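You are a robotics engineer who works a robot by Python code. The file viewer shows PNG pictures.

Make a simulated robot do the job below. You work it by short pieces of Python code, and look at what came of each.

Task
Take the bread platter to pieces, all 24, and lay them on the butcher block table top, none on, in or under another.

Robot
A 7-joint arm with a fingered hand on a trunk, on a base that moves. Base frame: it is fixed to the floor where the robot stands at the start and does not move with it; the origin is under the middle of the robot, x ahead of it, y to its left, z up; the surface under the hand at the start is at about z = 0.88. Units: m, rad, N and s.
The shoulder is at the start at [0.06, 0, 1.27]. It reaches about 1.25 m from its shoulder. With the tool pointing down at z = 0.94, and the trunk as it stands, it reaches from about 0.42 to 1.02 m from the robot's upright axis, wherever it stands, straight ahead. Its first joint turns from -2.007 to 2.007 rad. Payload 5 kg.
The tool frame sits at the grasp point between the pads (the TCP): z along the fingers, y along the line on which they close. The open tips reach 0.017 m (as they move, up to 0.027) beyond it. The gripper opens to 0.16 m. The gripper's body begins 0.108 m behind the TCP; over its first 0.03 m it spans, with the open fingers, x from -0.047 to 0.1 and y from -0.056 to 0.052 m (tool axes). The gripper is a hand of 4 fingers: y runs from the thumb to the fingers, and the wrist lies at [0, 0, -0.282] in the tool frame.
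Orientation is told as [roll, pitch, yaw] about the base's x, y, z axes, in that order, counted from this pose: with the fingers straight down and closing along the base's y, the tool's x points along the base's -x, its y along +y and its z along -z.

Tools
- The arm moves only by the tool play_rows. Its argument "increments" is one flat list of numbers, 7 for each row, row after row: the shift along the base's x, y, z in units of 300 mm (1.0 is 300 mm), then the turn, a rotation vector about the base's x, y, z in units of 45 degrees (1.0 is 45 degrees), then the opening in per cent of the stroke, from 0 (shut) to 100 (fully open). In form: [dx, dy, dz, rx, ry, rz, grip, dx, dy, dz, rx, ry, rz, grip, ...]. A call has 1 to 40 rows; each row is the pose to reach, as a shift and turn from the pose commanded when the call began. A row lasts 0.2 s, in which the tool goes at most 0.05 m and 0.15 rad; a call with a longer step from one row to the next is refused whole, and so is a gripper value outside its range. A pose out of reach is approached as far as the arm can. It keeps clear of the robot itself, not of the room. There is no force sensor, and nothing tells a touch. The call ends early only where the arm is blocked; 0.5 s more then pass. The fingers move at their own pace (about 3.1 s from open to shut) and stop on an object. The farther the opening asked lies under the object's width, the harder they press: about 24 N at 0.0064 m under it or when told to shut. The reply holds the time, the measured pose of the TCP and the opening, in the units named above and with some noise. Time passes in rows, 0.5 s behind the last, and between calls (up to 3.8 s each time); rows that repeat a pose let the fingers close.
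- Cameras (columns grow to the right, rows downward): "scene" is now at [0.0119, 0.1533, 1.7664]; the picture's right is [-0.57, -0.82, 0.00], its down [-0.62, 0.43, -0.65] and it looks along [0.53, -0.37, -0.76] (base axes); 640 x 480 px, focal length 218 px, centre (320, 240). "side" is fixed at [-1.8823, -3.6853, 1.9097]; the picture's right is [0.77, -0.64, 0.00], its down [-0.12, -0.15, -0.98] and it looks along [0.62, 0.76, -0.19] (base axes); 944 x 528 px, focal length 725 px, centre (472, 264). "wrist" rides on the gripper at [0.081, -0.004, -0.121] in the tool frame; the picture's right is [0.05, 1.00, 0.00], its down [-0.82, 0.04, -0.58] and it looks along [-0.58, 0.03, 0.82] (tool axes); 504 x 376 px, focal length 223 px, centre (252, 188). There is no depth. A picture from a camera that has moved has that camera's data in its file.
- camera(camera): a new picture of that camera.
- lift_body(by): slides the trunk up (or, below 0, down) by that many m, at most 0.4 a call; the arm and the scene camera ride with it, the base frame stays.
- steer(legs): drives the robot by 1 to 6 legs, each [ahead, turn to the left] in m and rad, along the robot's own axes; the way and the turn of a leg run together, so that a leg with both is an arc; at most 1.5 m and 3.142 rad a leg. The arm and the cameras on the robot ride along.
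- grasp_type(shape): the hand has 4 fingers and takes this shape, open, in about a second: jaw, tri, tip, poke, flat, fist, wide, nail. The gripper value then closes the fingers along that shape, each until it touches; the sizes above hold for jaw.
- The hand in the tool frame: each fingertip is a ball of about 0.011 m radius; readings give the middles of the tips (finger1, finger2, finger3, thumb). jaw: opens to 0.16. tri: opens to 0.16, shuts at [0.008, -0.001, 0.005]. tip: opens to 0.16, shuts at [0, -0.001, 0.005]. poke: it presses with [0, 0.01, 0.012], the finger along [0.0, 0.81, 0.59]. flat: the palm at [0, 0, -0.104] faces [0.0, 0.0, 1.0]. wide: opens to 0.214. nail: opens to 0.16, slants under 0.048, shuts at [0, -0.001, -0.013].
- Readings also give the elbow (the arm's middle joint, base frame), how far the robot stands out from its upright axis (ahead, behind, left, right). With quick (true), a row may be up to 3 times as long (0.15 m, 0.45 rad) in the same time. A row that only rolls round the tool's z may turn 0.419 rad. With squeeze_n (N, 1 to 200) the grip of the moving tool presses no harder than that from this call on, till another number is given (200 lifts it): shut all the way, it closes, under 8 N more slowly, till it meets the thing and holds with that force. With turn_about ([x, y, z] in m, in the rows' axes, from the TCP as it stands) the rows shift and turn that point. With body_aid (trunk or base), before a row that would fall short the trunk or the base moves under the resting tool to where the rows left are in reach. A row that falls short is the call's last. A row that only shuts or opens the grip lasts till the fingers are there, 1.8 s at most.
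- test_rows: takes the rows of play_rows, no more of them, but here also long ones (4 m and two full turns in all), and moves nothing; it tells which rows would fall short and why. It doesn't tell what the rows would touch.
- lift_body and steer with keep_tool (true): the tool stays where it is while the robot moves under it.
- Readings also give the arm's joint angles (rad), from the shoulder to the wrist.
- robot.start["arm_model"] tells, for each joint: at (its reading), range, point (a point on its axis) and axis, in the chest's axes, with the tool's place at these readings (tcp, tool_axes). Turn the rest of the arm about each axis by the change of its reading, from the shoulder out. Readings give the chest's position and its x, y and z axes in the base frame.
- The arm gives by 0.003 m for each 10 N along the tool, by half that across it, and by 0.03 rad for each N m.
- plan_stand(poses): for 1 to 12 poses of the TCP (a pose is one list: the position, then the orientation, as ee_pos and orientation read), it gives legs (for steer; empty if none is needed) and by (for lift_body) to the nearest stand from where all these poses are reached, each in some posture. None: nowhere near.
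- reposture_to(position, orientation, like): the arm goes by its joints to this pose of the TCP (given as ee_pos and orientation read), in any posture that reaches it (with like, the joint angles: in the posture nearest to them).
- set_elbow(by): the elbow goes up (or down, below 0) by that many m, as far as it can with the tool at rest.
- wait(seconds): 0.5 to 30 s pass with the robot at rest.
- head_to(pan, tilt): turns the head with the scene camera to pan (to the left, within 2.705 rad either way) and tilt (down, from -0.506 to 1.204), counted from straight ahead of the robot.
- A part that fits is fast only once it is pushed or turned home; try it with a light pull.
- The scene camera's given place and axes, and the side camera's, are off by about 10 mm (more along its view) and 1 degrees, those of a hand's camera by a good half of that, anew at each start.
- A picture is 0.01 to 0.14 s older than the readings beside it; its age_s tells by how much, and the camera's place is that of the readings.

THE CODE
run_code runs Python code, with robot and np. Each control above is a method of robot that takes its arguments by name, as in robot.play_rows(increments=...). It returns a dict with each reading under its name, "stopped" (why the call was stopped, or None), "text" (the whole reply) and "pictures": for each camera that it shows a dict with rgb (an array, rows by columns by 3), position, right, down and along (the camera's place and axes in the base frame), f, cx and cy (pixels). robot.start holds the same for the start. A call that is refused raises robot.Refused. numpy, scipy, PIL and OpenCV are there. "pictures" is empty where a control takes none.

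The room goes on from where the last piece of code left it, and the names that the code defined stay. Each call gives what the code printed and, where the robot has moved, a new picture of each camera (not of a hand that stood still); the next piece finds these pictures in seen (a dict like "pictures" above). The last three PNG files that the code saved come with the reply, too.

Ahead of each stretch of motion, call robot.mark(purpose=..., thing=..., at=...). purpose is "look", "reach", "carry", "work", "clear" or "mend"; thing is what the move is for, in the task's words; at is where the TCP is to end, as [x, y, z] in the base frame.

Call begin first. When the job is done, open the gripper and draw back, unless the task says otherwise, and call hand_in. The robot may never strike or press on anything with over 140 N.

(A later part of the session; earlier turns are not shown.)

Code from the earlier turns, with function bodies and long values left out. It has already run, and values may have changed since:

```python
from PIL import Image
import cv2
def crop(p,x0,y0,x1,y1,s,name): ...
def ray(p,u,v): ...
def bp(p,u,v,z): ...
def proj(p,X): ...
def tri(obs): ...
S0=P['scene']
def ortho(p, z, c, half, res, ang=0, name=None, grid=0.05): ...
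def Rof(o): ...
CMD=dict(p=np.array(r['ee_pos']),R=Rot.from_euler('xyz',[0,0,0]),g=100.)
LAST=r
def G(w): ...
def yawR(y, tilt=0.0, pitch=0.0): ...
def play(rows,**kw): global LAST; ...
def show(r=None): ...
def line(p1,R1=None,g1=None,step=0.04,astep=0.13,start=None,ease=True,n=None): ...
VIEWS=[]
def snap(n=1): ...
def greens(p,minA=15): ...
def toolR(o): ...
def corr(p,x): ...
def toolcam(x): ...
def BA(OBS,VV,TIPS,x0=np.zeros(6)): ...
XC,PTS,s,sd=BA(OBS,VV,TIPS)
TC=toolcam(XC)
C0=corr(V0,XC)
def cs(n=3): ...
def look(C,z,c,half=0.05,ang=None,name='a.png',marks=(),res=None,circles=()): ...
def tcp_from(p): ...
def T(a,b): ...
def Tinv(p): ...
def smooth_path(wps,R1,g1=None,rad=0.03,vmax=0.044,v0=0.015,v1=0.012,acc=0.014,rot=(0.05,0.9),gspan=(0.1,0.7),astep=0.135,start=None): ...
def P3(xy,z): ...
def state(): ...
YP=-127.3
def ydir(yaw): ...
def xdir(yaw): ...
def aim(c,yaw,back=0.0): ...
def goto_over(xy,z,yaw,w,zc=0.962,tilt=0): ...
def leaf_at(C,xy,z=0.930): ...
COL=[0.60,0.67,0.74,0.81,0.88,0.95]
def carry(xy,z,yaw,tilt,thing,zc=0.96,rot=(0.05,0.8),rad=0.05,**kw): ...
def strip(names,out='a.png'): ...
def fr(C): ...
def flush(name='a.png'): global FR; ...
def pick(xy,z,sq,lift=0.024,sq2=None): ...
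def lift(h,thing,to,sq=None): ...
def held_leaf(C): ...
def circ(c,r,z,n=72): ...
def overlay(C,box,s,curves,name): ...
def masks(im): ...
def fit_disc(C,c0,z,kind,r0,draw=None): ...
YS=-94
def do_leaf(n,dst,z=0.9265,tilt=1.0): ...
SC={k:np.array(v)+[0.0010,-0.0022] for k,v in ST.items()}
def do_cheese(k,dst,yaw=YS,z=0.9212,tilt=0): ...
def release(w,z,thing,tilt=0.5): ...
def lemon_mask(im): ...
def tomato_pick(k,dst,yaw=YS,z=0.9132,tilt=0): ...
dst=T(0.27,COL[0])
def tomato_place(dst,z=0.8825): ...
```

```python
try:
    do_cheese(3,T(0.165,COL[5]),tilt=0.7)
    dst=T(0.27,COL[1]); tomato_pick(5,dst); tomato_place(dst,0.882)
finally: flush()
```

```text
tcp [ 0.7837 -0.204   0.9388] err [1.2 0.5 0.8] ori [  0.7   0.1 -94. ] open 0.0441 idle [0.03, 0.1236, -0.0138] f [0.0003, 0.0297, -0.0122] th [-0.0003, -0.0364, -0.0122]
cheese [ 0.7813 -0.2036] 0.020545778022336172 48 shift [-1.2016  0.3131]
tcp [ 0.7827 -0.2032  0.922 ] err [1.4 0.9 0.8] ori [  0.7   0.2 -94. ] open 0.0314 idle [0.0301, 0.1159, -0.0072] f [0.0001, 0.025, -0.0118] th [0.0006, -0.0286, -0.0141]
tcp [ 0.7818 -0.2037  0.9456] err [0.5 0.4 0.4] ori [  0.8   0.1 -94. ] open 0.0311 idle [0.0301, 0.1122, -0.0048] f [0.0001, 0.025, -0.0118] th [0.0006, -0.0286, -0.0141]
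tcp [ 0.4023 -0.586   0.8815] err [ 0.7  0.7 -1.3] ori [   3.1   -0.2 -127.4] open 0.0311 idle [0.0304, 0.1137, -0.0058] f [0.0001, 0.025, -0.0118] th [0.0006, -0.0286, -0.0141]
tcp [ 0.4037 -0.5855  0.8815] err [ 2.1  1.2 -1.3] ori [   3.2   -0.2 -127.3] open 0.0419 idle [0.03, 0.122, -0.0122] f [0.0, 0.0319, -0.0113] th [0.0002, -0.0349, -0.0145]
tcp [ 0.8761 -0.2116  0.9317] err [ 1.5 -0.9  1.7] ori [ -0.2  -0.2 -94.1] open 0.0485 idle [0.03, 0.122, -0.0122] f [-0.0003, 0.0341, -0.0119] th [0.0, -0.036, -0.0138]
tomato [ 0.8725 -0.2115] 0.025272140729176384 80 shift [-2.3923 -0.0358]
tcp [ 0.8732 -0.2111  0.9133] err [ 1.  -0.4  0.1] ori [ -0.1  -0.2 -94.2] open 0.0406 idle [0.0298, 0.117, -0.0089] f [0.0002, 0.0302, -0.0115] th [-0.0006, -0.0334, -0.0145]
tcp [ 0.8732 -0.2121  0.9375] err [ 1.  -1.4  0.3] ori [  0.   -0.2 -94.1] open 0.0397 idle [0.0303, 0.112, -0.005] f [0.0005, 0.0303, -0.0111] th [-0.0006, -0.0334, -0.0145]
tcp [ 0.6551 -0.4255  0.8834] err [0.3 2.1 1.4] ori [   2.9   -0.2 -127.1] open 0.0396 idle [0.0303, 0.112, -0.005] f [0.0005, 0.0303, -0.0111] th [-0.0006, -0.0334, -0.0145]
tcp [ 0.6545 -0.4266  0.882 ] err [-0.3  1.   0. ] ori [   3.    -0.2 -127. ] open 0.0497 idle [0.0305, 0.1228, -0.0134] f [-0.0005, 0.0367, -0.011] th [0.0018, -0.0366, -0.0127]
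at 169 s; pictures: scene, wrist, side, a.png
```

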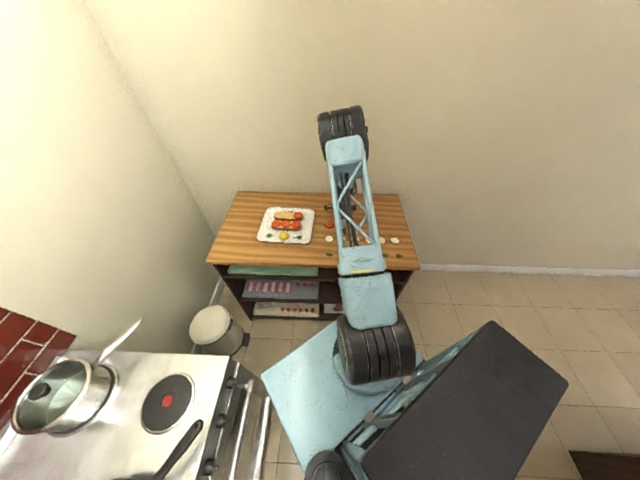

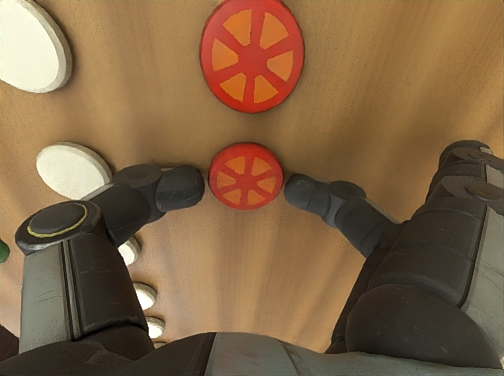

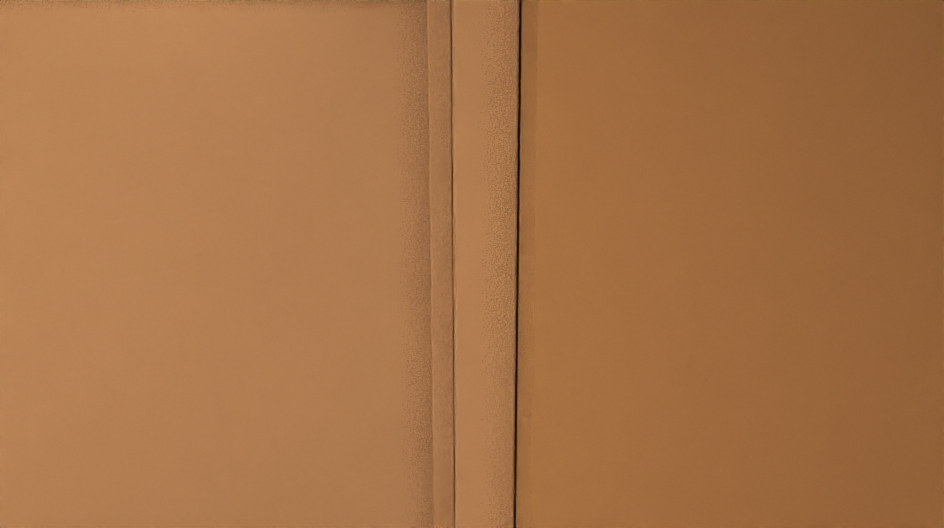

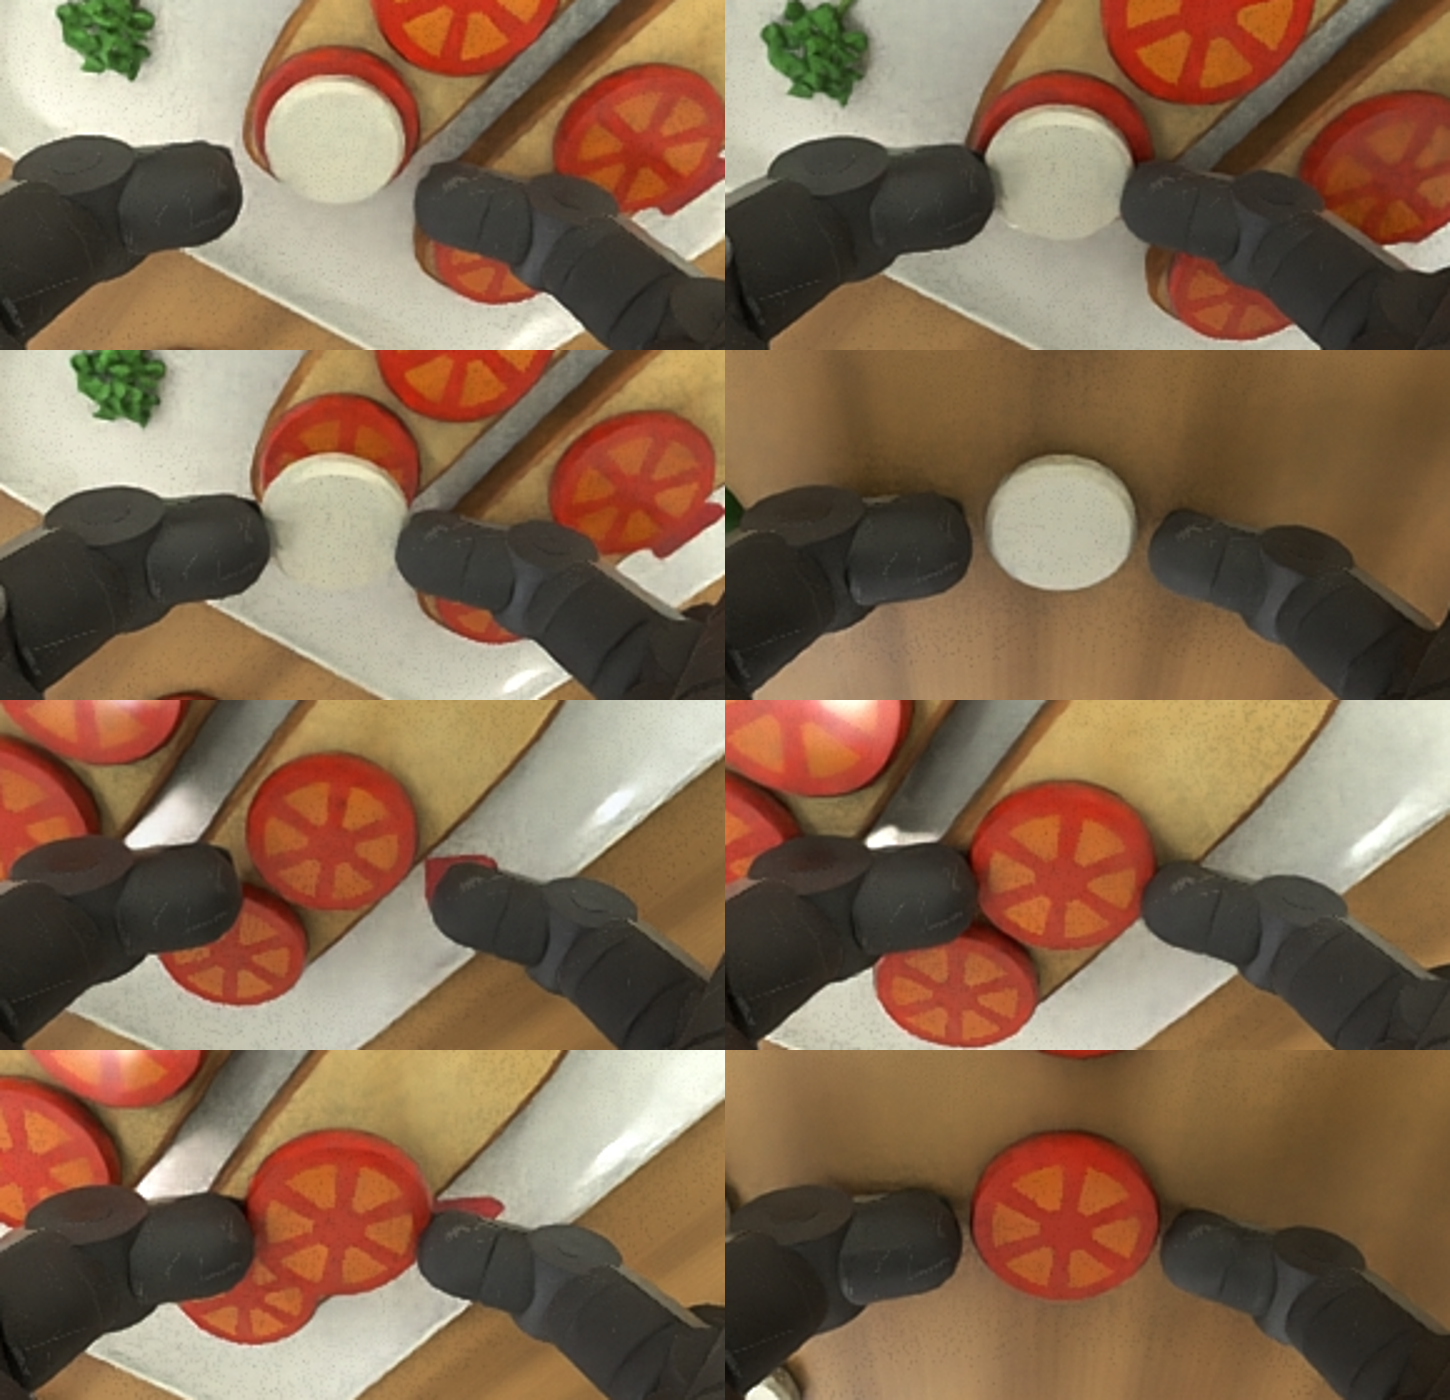

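```python
try:
    dst=T(0.27,COL[2]); tomato_pick(6,dst); tomato_place(dst,0.8825)
    dst=T(0.27,COL[3]); tomato_pick(1,dst,tilt=0.5); tomato_place(dst,0.8825)
finally: flush()
```

```text
tcp [ 0.8398 -0.2531  0.9298] err [-0.5 -0.5 -0.2] ori [  0.1  -0.3 -93.8] open 0.0486 idle [0.0304, 0.1234, -0.0146] f [-0.0001, 0.0346, -0.0106] th [0.0018, -0.0366, -0.0127]
tomato [ 0.8382 -0.253 ] 0.025166184022506085 90 shift [-0.4011  0.0429]
tcp [ 0.8414 -0.2514  0.9136] err [1.1 1.2 0.4] ori [  0.2  -0.1 -93.9] open 0.0391 idle [0.0299, 0.1155, -0.0068] f [-0.0001, 0.0289, -0.0117] th [-0.0011, -0.0355, -0.0131]
tcp [ 0.8411 -0.2524  0.9382] err [0.8 0.2 1. ] ori [  0.2  -0.1 -93.9] open 0.0388 idle [0.0301, 0.1135, -0.0047] f [-0.0001, 0.0289, -0.0117] th [-0.0011, -0.0355, -0.0131]
tcp [ 0.6133 -0.4832  0.8821] err [ 1.   0.1 -0.4] ori [   2.9   -0.2 -127.3] open 0.0389 idle [0.0301, 0.1135, -0.0047] f [0.0001, 0.0284, -0.0106] th [0.0004, -0.0343, -0.0145]
tcp [ 0.6135 -0.4833  0.8815] err [ 1.1 -0.  -1. ] ori [   2.8   -0.2 -127.3] open 0.0492 idle [0.0296, 0.1169, -0.0084] f [0.0008, 0.0347, -0.011] th [-0.0005, -0.0372, -0.0118]
tcp [ 0.8508 -0.122   0.9298] err [-0.6 -0.7 -0.2] ori [  0.5   0.  -93.8] open 0.0488 idle [0.0302, 0.1225, -0.0125] f [0.0008, 0.0347, -0.011] th [-0.0001, -0.0372, -0.013]
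tomato [ 0.8494 -0.1218] 0.02535838442614799 76 shift [-0.1504  0.1001]
tcp [ 0.8511 -0.1214  0.9139] err [-0.3 -0.1  0.7] ori [  0.6  -0.  -93.8] open 0.0392 idle [0.03, 0.1186, -0.0088] f [-0.0009, 0.029, -0.0119] th [0.0003, -0.035, -0.0129]
tcp [ 0.853  -0.1211  0.9374] err [1.6 0.2 0.2] ori [  0.5  -0.  -93.9] open 0.0388 idle [0.0295, 0.1164, -0.0074] f [-0.0009, 0.029, -0.0119] th [0.0003, -0.035, -0.0129]
tcp [ 0.5734 -0.5383  0.8818] err [ 3.5  0.7 -0.7] ori [   3.    -0.1 -127.1] open 0.039 idle [0.0306, 0.1152, -0.0071] f [-0.0009, 0.029, -0.0119] th [-0.0003, -0.0355, -0.0144]
tcp [ 0.5736 -0.5384  0.8814] err [ 3.7  0.6 -1.1] ori [   3.    -0.1 -127.1] open 0.0483 idle [0.03, 0.1128, -0.0049] f [0.0001, 0.0341, -0.0117] th [0.0, -0.0373, -0.0128]
at 190 s; pictures: scene, wrist, side, a.png
```

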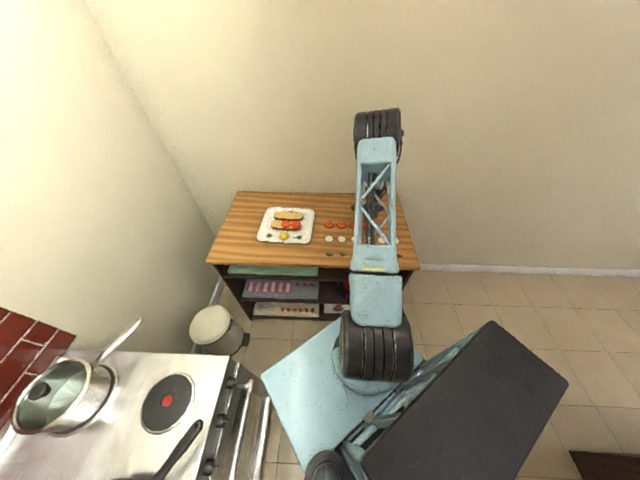

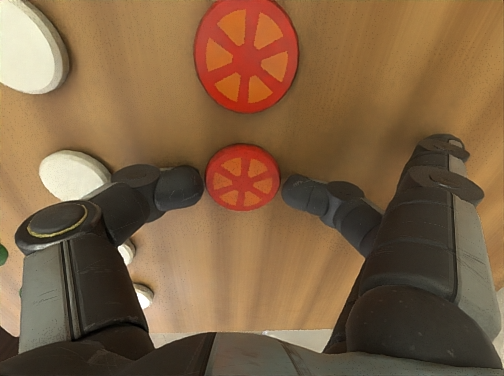

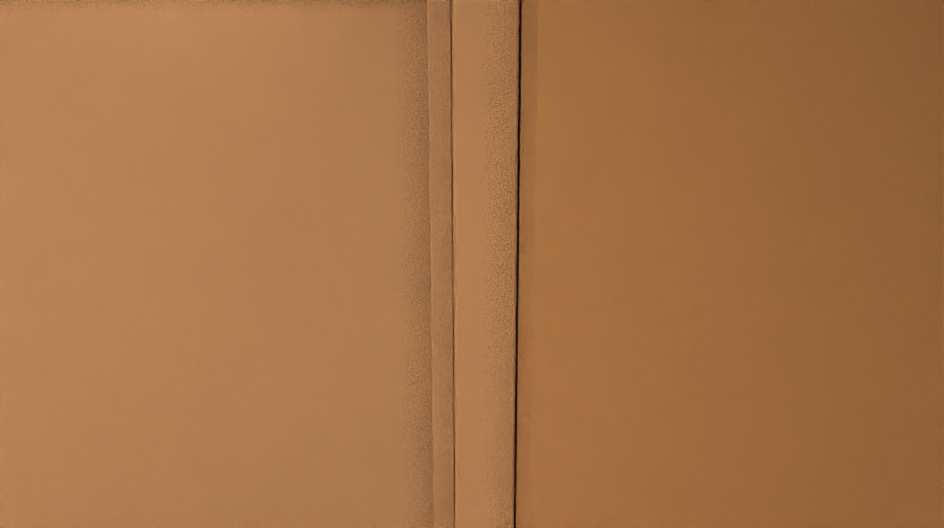

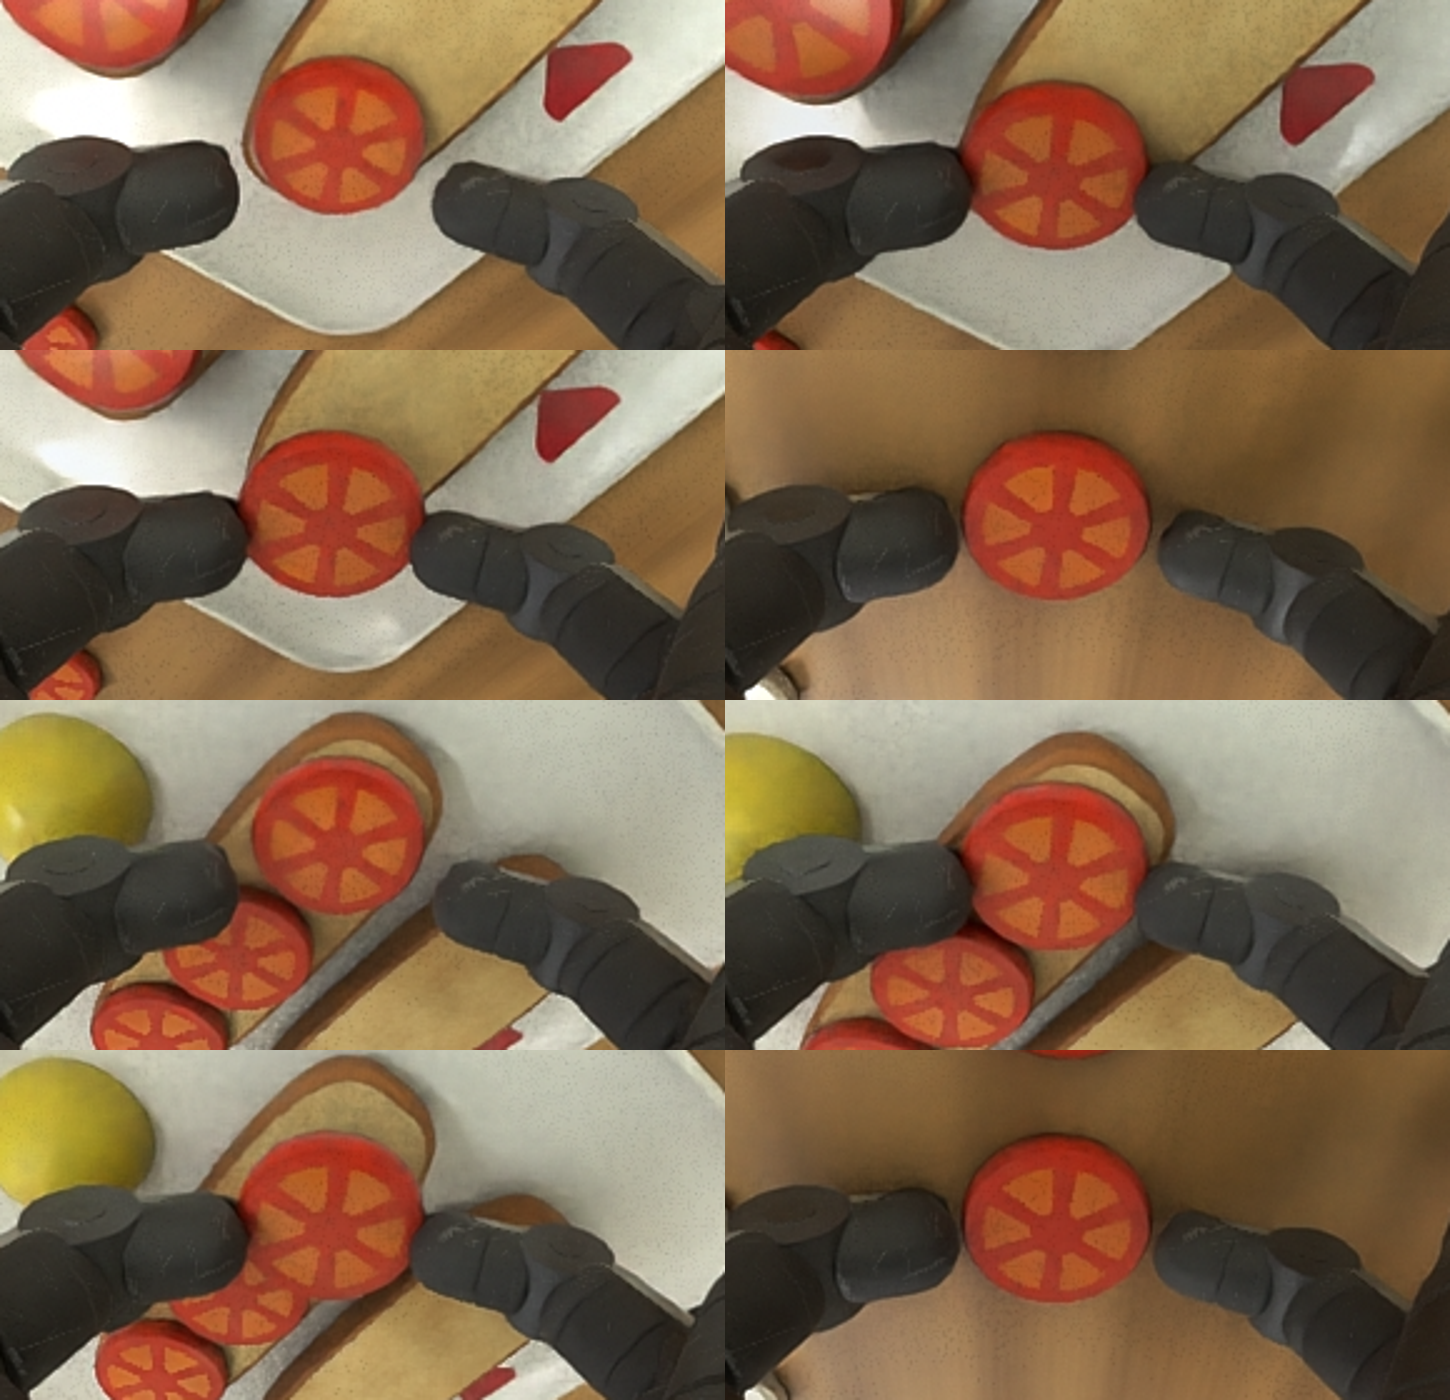

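```python
try:
    dst=T(0.27,COL[4]); tomato_pick(2,dst,tilt=2.5,z=0.9135); tomato_place(dst,0.8825)
    dst=T(0.27,COL[5]); tomato_pick(3,dst,tilt=2.5,z=0.9135); tomato_place(dst,0.8825)
finally: flush()
```

```text
tcp [ 0.8166 -0.1611  0.9276] err [-0.5  1.8 -2.4] ori [  2.5   0.  -93.9] open 0.0486 idle [0.0299, 0.1243, -0.0151] f [-0.0007, 0.0349, -0.0124] th [0.0004, -0.0366, -0.0133]
tomato [ 0.815  -0.1633] 0.025350034008959327 82 shift [-0.3778 -2.3596]
tcp [ 0.8174 -0.1637  0.913 ] err [ 0.7  1.5 -0.5] ori [  2.7   0.1 -94. ] open 0.0403 idle [0.03, 0.116, -0.0076] f [-0.0008, 0.0314, -0.0112] th [0.0, -0.0328, -0.0138]
tcp [ 0.8168 -0.1634  0.9371] err [ 0.1  1.9 -0.4] ori [  2.7   0.1 -93.9] open 0.0394 idle [0.0297, 0.1121, -0.0045] f [-0.0008, 0.0314, -0.0112] th [0.0002, -0.0327, -0.0131]
tcp [ 0.5295 -0.5926  0.8829] err [1.9 2.  0.4] ori [   3.   -0. -127.] open 0.0398 idle [0.0304, 0.117, -0.0084] f [-0.0008, 0.0314, -0.0112] th [-0.0005, -0.0316, -0.0139]
tcp [ 0.53   -0.5946  0.8827] err [2.5 0.1 0.2] ori [   3.    -0.1 -127. ] open 0.0491 idle [0.0304, 0.1247, -0.0151] f [-0.0003, 0.0352, -0.0111] th [-0.0003, -0.0366, -0.0125]
tcp [ 0.7835 -0.2034  0.9297] err [ 1.   1.1 -0.3] ori [  2.5  -0.1 -94.1] open 0.0493 idle [0.0304, 0.1247, -0.0151] f [-0.0003, 0.0352, -0.0111] th [0.0, -0.0371, -0.0141]
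tomato [ 0.7809 -0.2059] 0.02534081763890072 90 shift [-1.4703 -2.5627]
tcp [ 0.7821 -0.2052  0.9141] err [1.1 1.9 0.6] ori [  2.6  -0.  -94.2] open 0.04 idle [0.029, 0.1173, -0.0083] f [-0.0005, 0.0303, -0.0112] th [0.0004, -0.0323, -0.014]
tcp [ 0.7822 -0.2063  0.9351] err [ 1.2  0.8 -2.4] ori [  2.6   0.  -94.1] open 0.04 idle [0.0302, 0.1123, -0.0055] f [-0.0005, 0.0303, -0.0112] th [0.0004, -0.0323, -0.014]
tcp [ 0.4857 -0.6504  0.8824] err [ 0.6 -0.1 -0.1] ori [   3.1    0.  -127.4] open 0.0402 idle [0.0302, 0.1123, -0.0055] f [-0.0004, 0.0309, -0.0121] th [0.0004, -0.0323, -0.014]
tcp [ 0.4856 -0.6498  0.8817] err [ 0.5  0.5 -0.8] ori [   3.    -0.1 -127.4] open 0.0492 idle [0.0302, 0.1183, -0.009] f [0.0002, 0.0346, -0.0104] th [-0.0005, -0.0379, -0.0129]
at 212 s; pictures: scene, wrist, side, a.png
```

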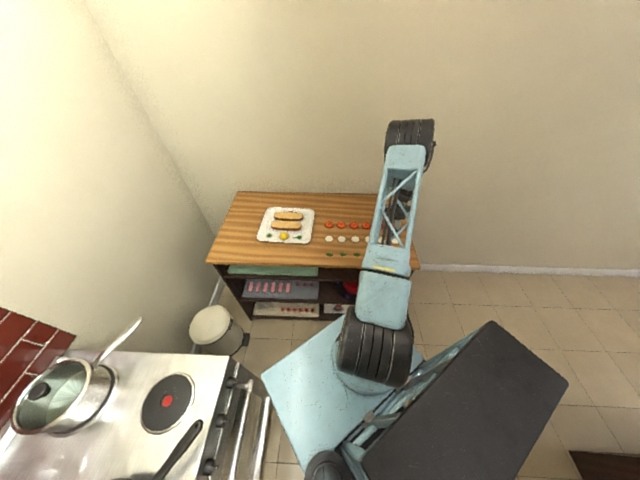

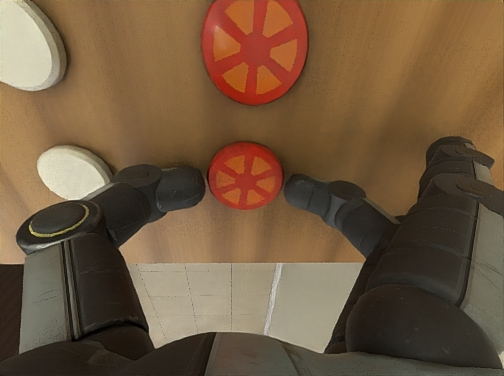

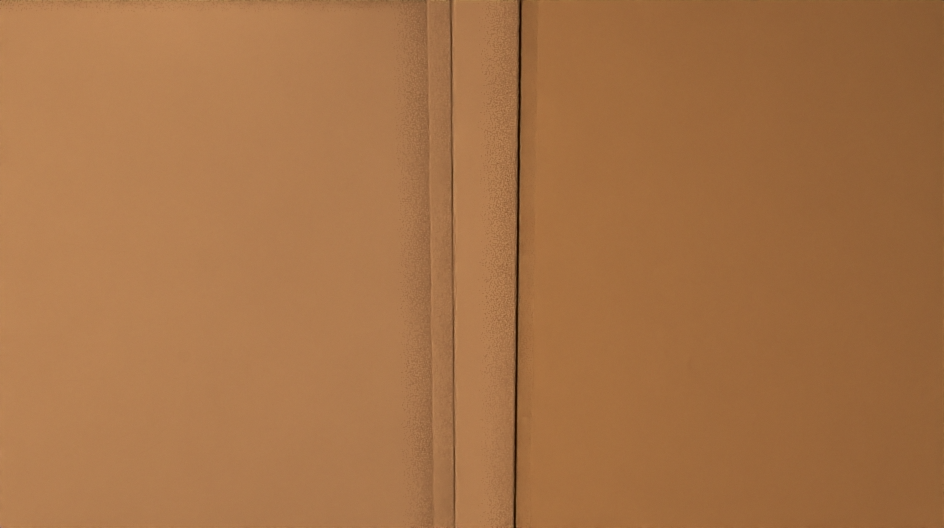

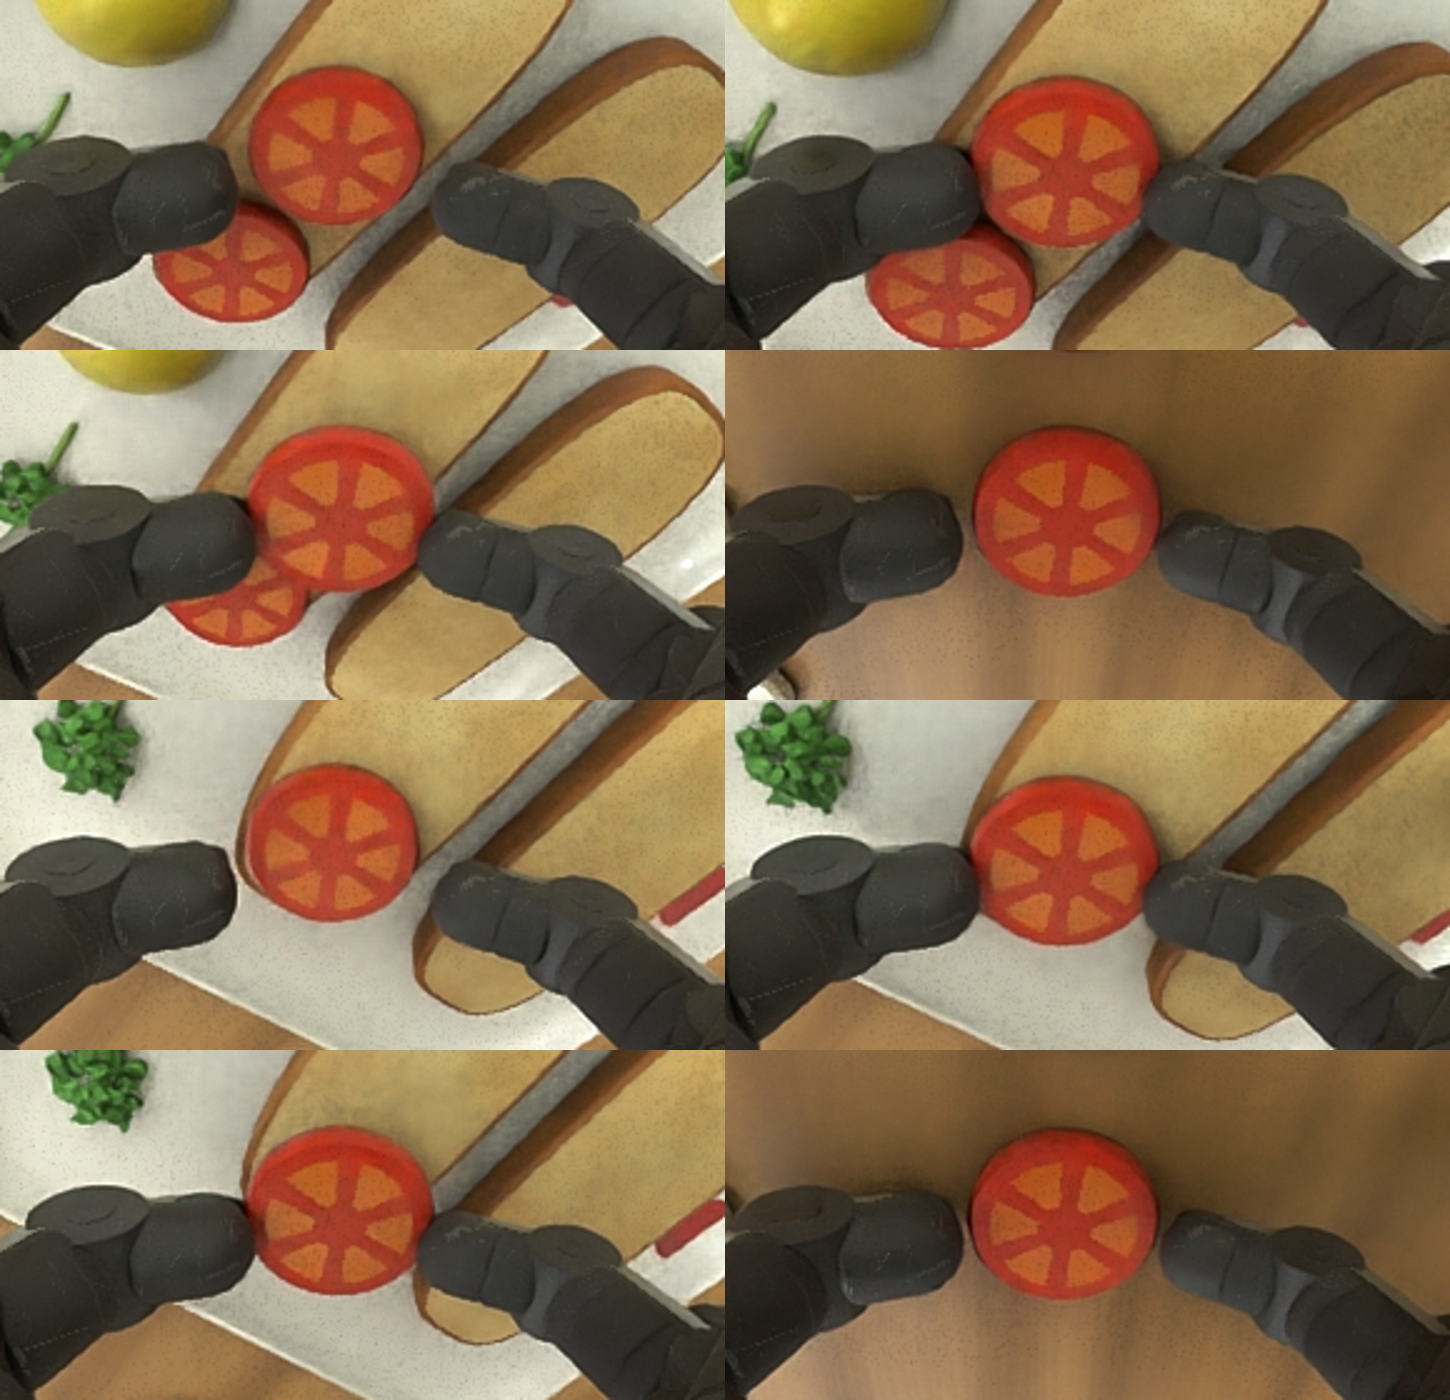

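```python
for i,V in enumerate(VIEWS):
    if i>63 and V['ee'][2]>0.9: print(i,V['ee'],np.round(np.degrees(V['ori']),0),V['open'])
mid=(SC[2]+SC[5])/2; ang=np.arctan2(*(SC[5]-SC[2])[::-1]); print(mid,np.degrees(ang),np.linalg.norm(SC[5]-SC[2]), np.degrees(np.arctan2(*(SC[1]-SC[3])[::-1])))
def gridded(C,z,c,half,res,ang,step=0.01):
    im=ortho(C,z,c,half,res,ang).copy(); n=im.shape[0]; m=im.shape[1]
    for k in np.arange(-20,21):
        x=int(m/2+k*step/res); y=int(n/2+k*step/res)
        L_=14 if k%5==0 else 6
        cv2.line(im,(x,n//2-L_),(x,n//2+L_),(0,0,255),1); cv2.line(im,(m//2-L_,y),(m//2+L_,y),(0,0,255),1)
    return im
idx=[i for i,V in enumerate(VIEWS) if i>63 and V['ee'][2]>0.9]
BA_=np.radians(-39.8)
Image.fromarray(np.hstack([gridded(corr(VIEWS[i],XC),0.910,mid,(0.11,0.1),0.0003,BA_) for i in (idx[-1],idx[-10])])).save('a.png')
Image.fromarray(np.hstack([gridded(corr(VIEWS[i],XC),0.90,mid,(0.11,0.1),0.0003,BA_) for i in (idx[-13],21)])).save('b.png')
```

```text
64 [ 0.8172 -0.1625  0.9381] [  1.  -0. -94.] 0.042
65 [ 0.8172 -0.1615  0.9203] [  1.  -0. -94.] 0.033
66 [ 0.8174 -0.1627  0.9451] [  1.  -0. -94.] 0.0316
69 [ 0.9098 -0.1699  0.93  ] [ -0.   0. -94.] 0.048
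70 [ 0.9094 -0.1683  0.9131] [ -0.   0. -94.] 0.0395
71 [ 0.9094 -0.1682  0.9363] [ -0.   0. -94.] 0.0391
74 [ 0.7819 -0.2046  0.9389] [  1.   0. -94.] 0.0441
75 [ 0.7818 -0.2034  0.9222] [  1.   0. -94.] 0.0314
76 [ 0.7813 -0.2019  0.9458] [  1.   0. -94.] 0.0311
79 [ 0.8749 -0.2128  0.9309] [ -0.  -0. -94.] 0.0485
80 [ 0.872  -0.2112  0.9139] [ -0.  -0. -94.] 0.0406
81 [ 0.8732 -0.211   0.9369] [ -0.  -0. -94.] 0.0397
84 [ 0.8386 -0.253   0.9296] [  0.  -0. -94.] 0.0486
85 [ 0.8407 -0.2537  0.9125] [  0.  -0. -94.] 0.0391
86 [ 0.8391 -0.2525  0.9367] [  0.  -0. -94.] 0.0388
89 [ 0.851  -0.1218  0.9303] [  1.  -0. -94.] 0.0488
90 [ 0.8519 -0.1217  0.9134] [  1.  -0. -94.] 0.0392
91 [ 0.8524 -0.1216  0.9362] [  1.  -0. -94.] 0.0388
94 [ 0.8168 -0.161   0.9289] [  3.   0. -94.] 0.0486
95 [ 0.8162 -0.1644  0.9133] [  3.   0. -94.] 0.0403
96 [ 0.8171 -0.1649  0.9361] [  3.   0. -94.] 0.0394
99 [ 0.7821 -0.2034  0.928 ] [  2.  -0. -94.] 0.0493
100 [ 0.7824 -0.2056  0.9143] [  3.  -0. -94.] 0.04
101 [ 0.7832 -0.2049  0.9356] [  3.  -0. -94.] 0.04
[ 0.8446 -0.1867] -39.736894677108154 0.07477359159489398 50.37099469553573
at 212 s; pictures: a.png, b.png
```

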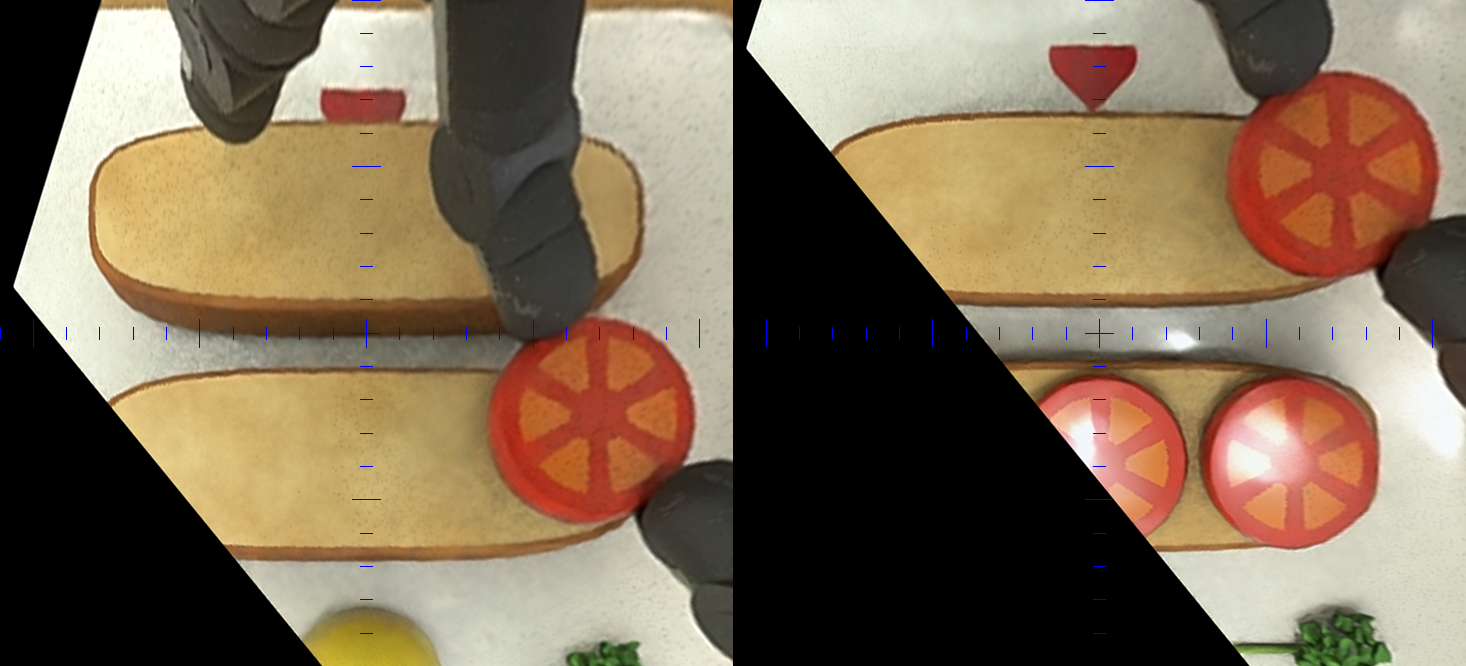

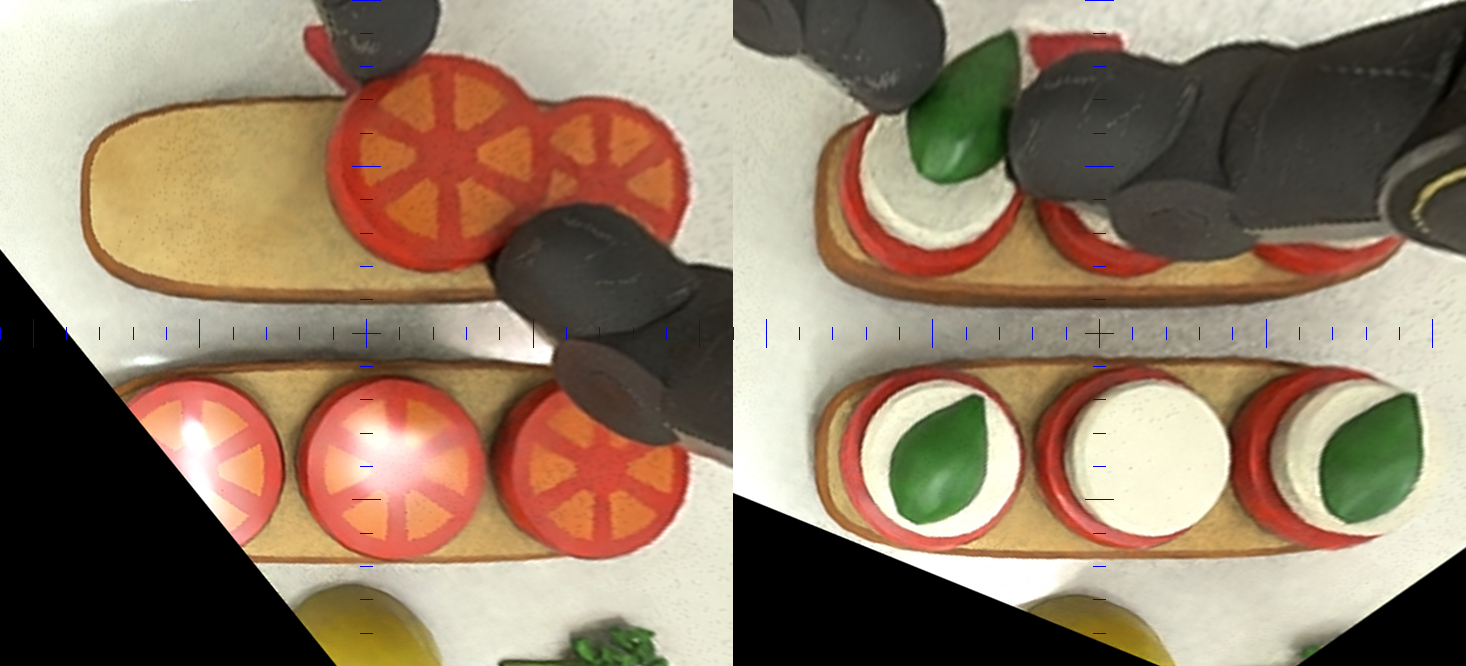

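```python
print('left wall',[Tinv(bp(S0,u,v,0.0)) for u,v in [(213,300),(222,283),(196,345)]],[Tinv(bp(C0,u,v,0.0)) for u,v in [(432,62),(420,75)]],'back',Tinv(bp(S0,500,275,0.0)))
UB=np.array([np.cos(np.radians(50.3)),np.sin(np.radians(50.3))]); VB=np.array([UB[1],-UB[0]])
BN=mid-0.0378*VB+0.0005*UB; BF=mid+0.037*VB+0.0005*UB; print(BN,BF)
robot.mark(purpose="reach",thing="near bread",at=[*BN,0.905])
rows=smooth_path([P3(CMD['p'],0.975),P3(BN,0.975)],yawR(-39.7),100,rad=0.05,rot=(0.1,0.98),gspan=(0.15,0.9)); print(len(rows))
play(rows,squeeze_n=6); C=state()
r=robot.grasp_type(shape='wide'); LAST=r; print(r['text'])
C=cs(3); crop(C,0,0,504,376,2,'a.png')
Image.fromarray(gridded(C,0.910,BN,(0.13,0.1),0.0003,BA_)).save('b.png')
```

```text
left wall [array([ 0.2008, -0.3606]), array([ 0.3672, -0.3385]), array([-0.1616, -0.3576])] [array([-0.4482, -0.3801]), array([-0.3787, -0.3923])] back [0.5636 2.2362]
[ 0.8159 -0.1622] [ 0.8734 -0.2099]
18
tcp [ 0.8175 -0.1613  0.9764] err [1.6 0.9 1.4] ori [ -0.1   0.  -39.7] open 0.1331 idle [0.0298, 0.1246, -0.0142] f [0.001, 0.0812, 0.0074] th [0.0002, -0.0817, 0.0041]
time: 217.5
ee_pos: [0.8169, -0.163, 0.9762]
orientation: [-0.001, 0.001, -0.691]
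opening: 0.2126
shape: wide
fingertips: [[0.0305, 0.119, -0.0106], [-0.0001, 0.118, -0.0107], [-0.0301, 0.1177, -0.0104], [0.0004, -0.1179, -0.0151]]
joint angles: [0.269, 0.894, 0.093, 1.457, -0.103, 0.798, -1.016]
elbow: [0.4633, -0.1075, 1.5486]
trunk travel left (down, up): [-0.625, 0.365]
robot x, y, heading: [0.0021, 0.0004, 0.002]
stands out: [0.933, 0.31, 0.35, 0.35]
chest position: [0.0005, 0.0006, 1.2698]
chest axes: [[1.0, 0.0, -0.0001], [0.0, 1.0, 0.0], [0.0001, 0.0, 1.0]]
head pan, tilt: [-0.607, 0.86]
at 217 s; pictures: scene, wrist, side, a.png, b.png
```

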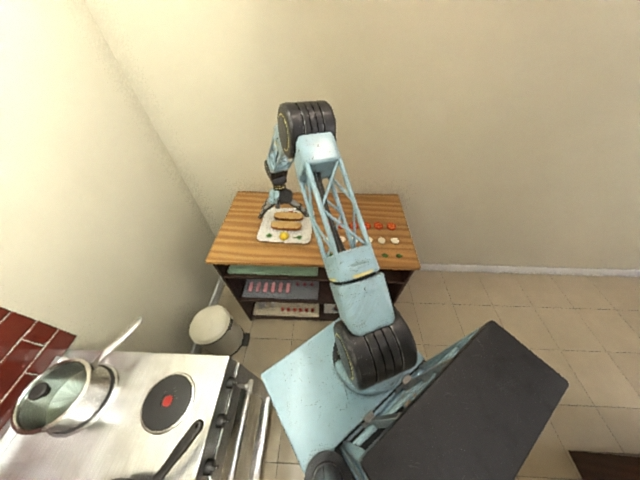

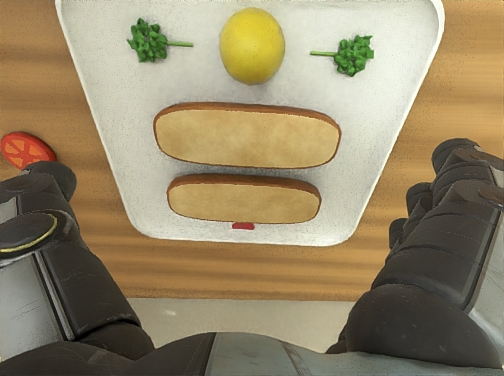

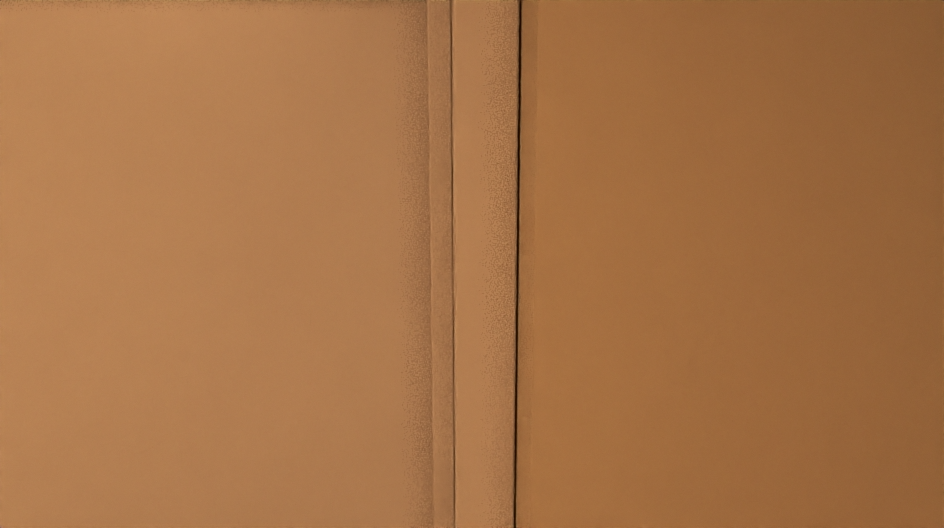

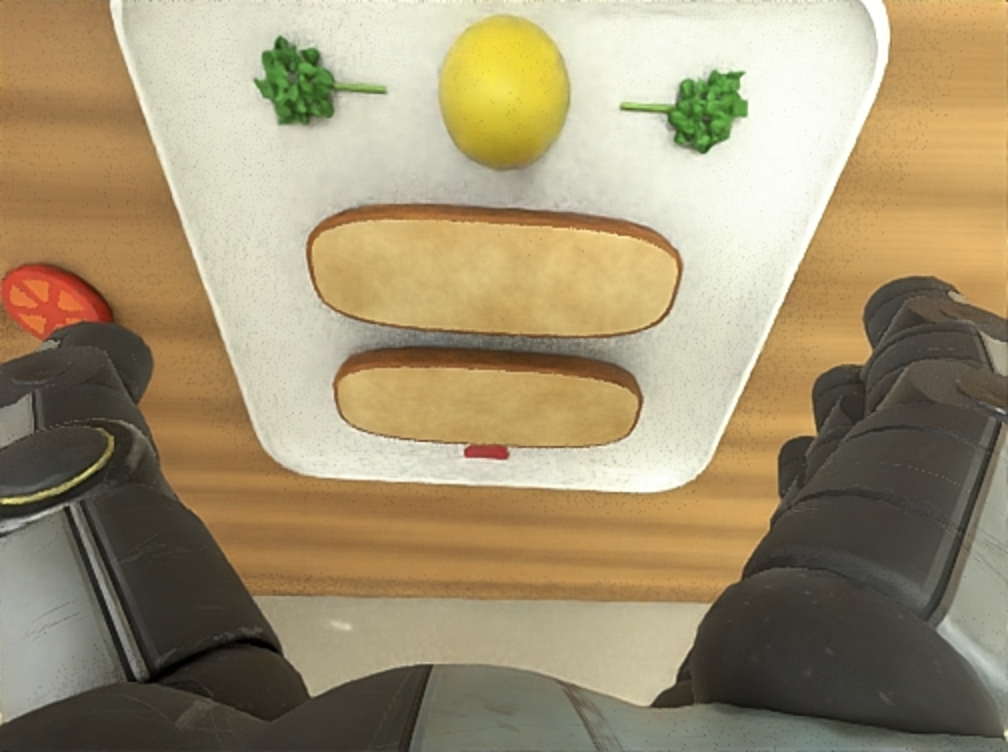

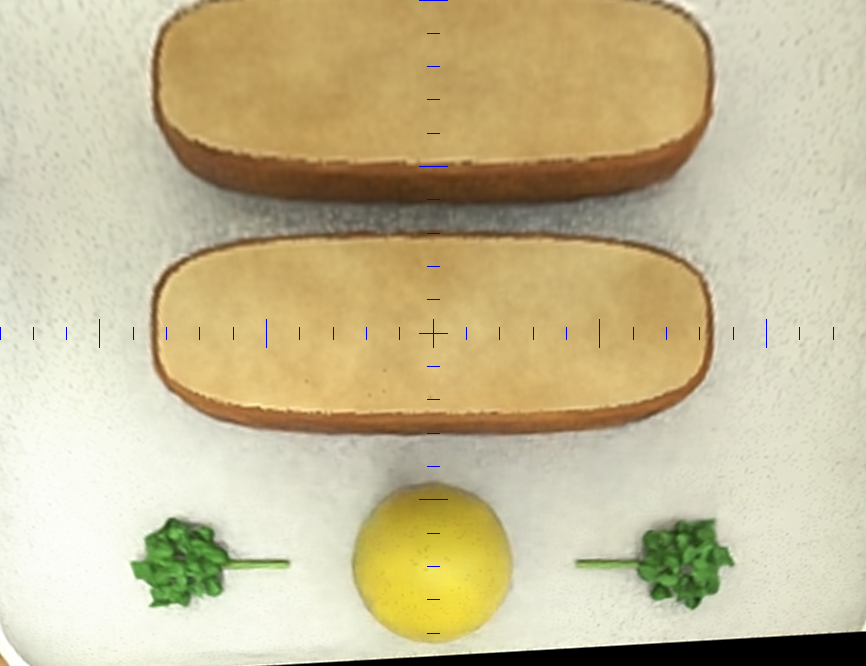

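```python
CMD['g']=100.
xy=BN+0.002*VB+0.0005*UB-np.array([0.0008,0.0005])
rows=smooth_path([P3(xy,0.9065)],CMD['R'],87,v0=0.012,v1=0.005,acc=0.006,gspan=(0,0.6))
play(rows); C=state(); print(LAST['fingertips']); crop(C,0,0,504,376,2,'a.png')
```

```text
tcp [ 0.8186 -0.1625  0.907 ] err [1.7 1.1 0.5] ori [  0.   -0.  -39.7] open 0.1903 idle [0.03, 0.1035, -0.0022] f [-0.0004, 0.1033, -0.0021] th [0.0005, -0.1059, -0.0045]
[[0.03, 0.1035, -0.0022], [-0.0004, 0.1033, -0.0021], [-0.0301, 0.1044, -0.0027], [0.0005, -0.1059, -0.0045]]
at 219 s; pictures: scene, wrist, side, a.png
```

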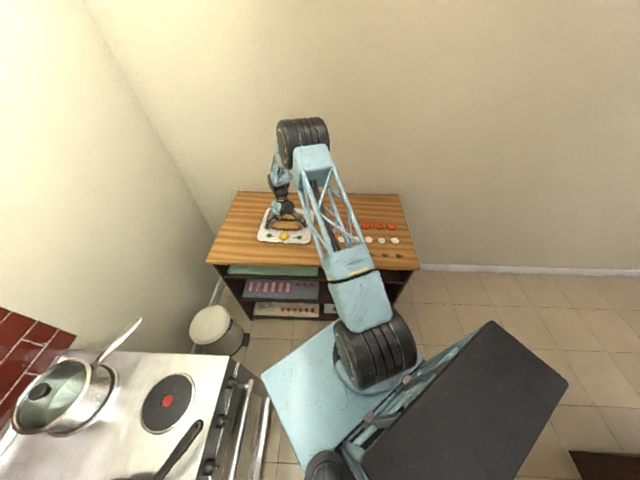

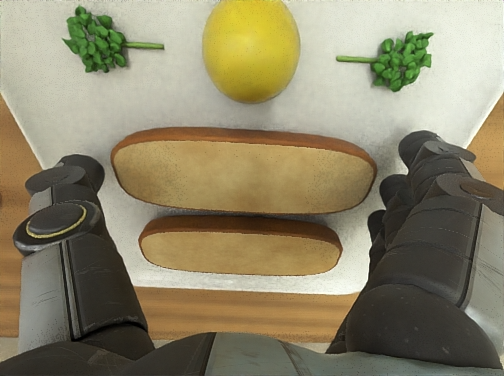

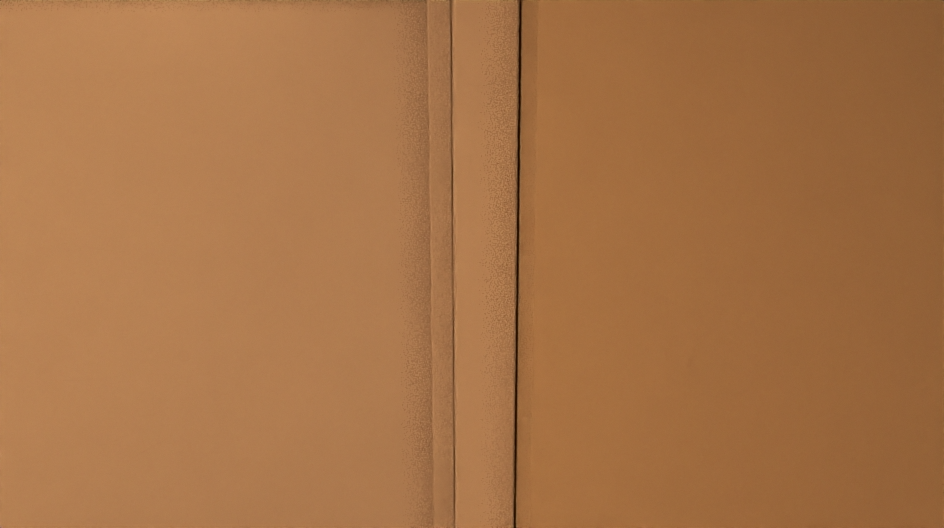

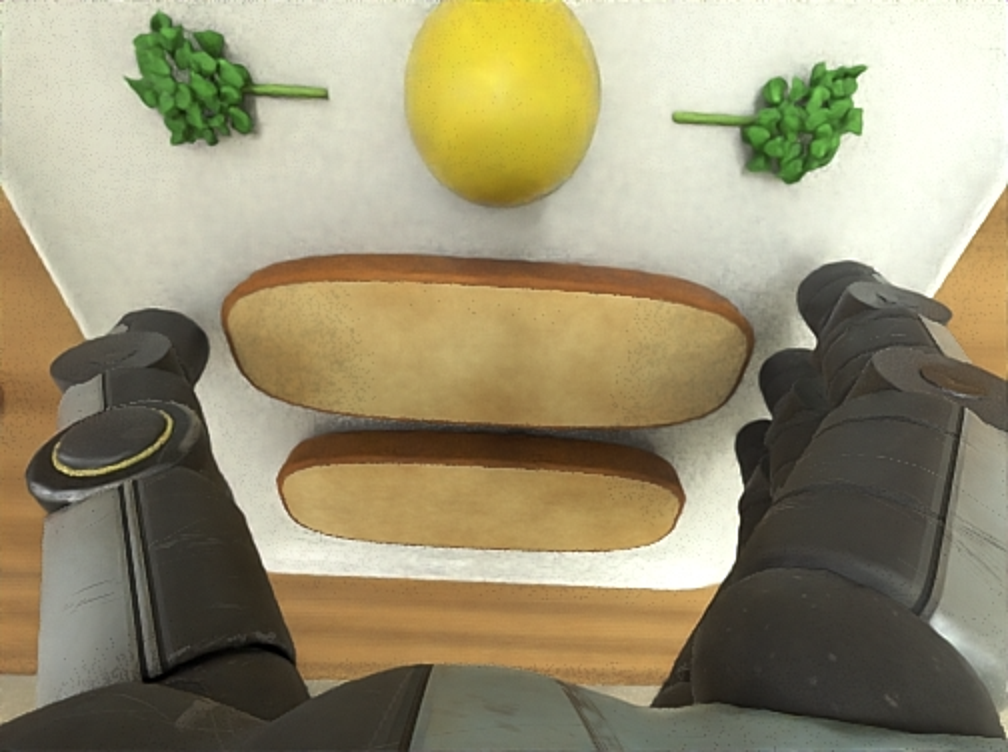

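```python
Ca=corr(VIEWS[-2],XC); Cb=cs(3); t=tcp_from(VIEWS[-1])[0]
print((t[:2]-BN)@VB,(t[:2]-BN)@UB)
Image.fromarray(np.hstack([gridded(c_,0.910,BN,(0.11,0.1),0.0003,BA_) for c_ in (Ca,Cb)])).save('a.png')
print(proj(TC,np.array(LAST['fingertips'])),proj(TC,np.array([[0,0.084,-0.003],[0,-0.084,-0.003],[0,0.084,0.006],[0,-0.084,0.006]])))
```

```text
0.0022925443346508223 0.0015244402650039426
[[423.0869 146.8523]
 [400.3496 188.5606]
 [384.8652 221.6333]
 [ 80.769  172.8851]] [[372.9268 187.3727]
 [117.0778 174.1371]
 [367.2834 180.0558]
 [123.7602 167.2507]]
at 219 s; pictures: a.png
```

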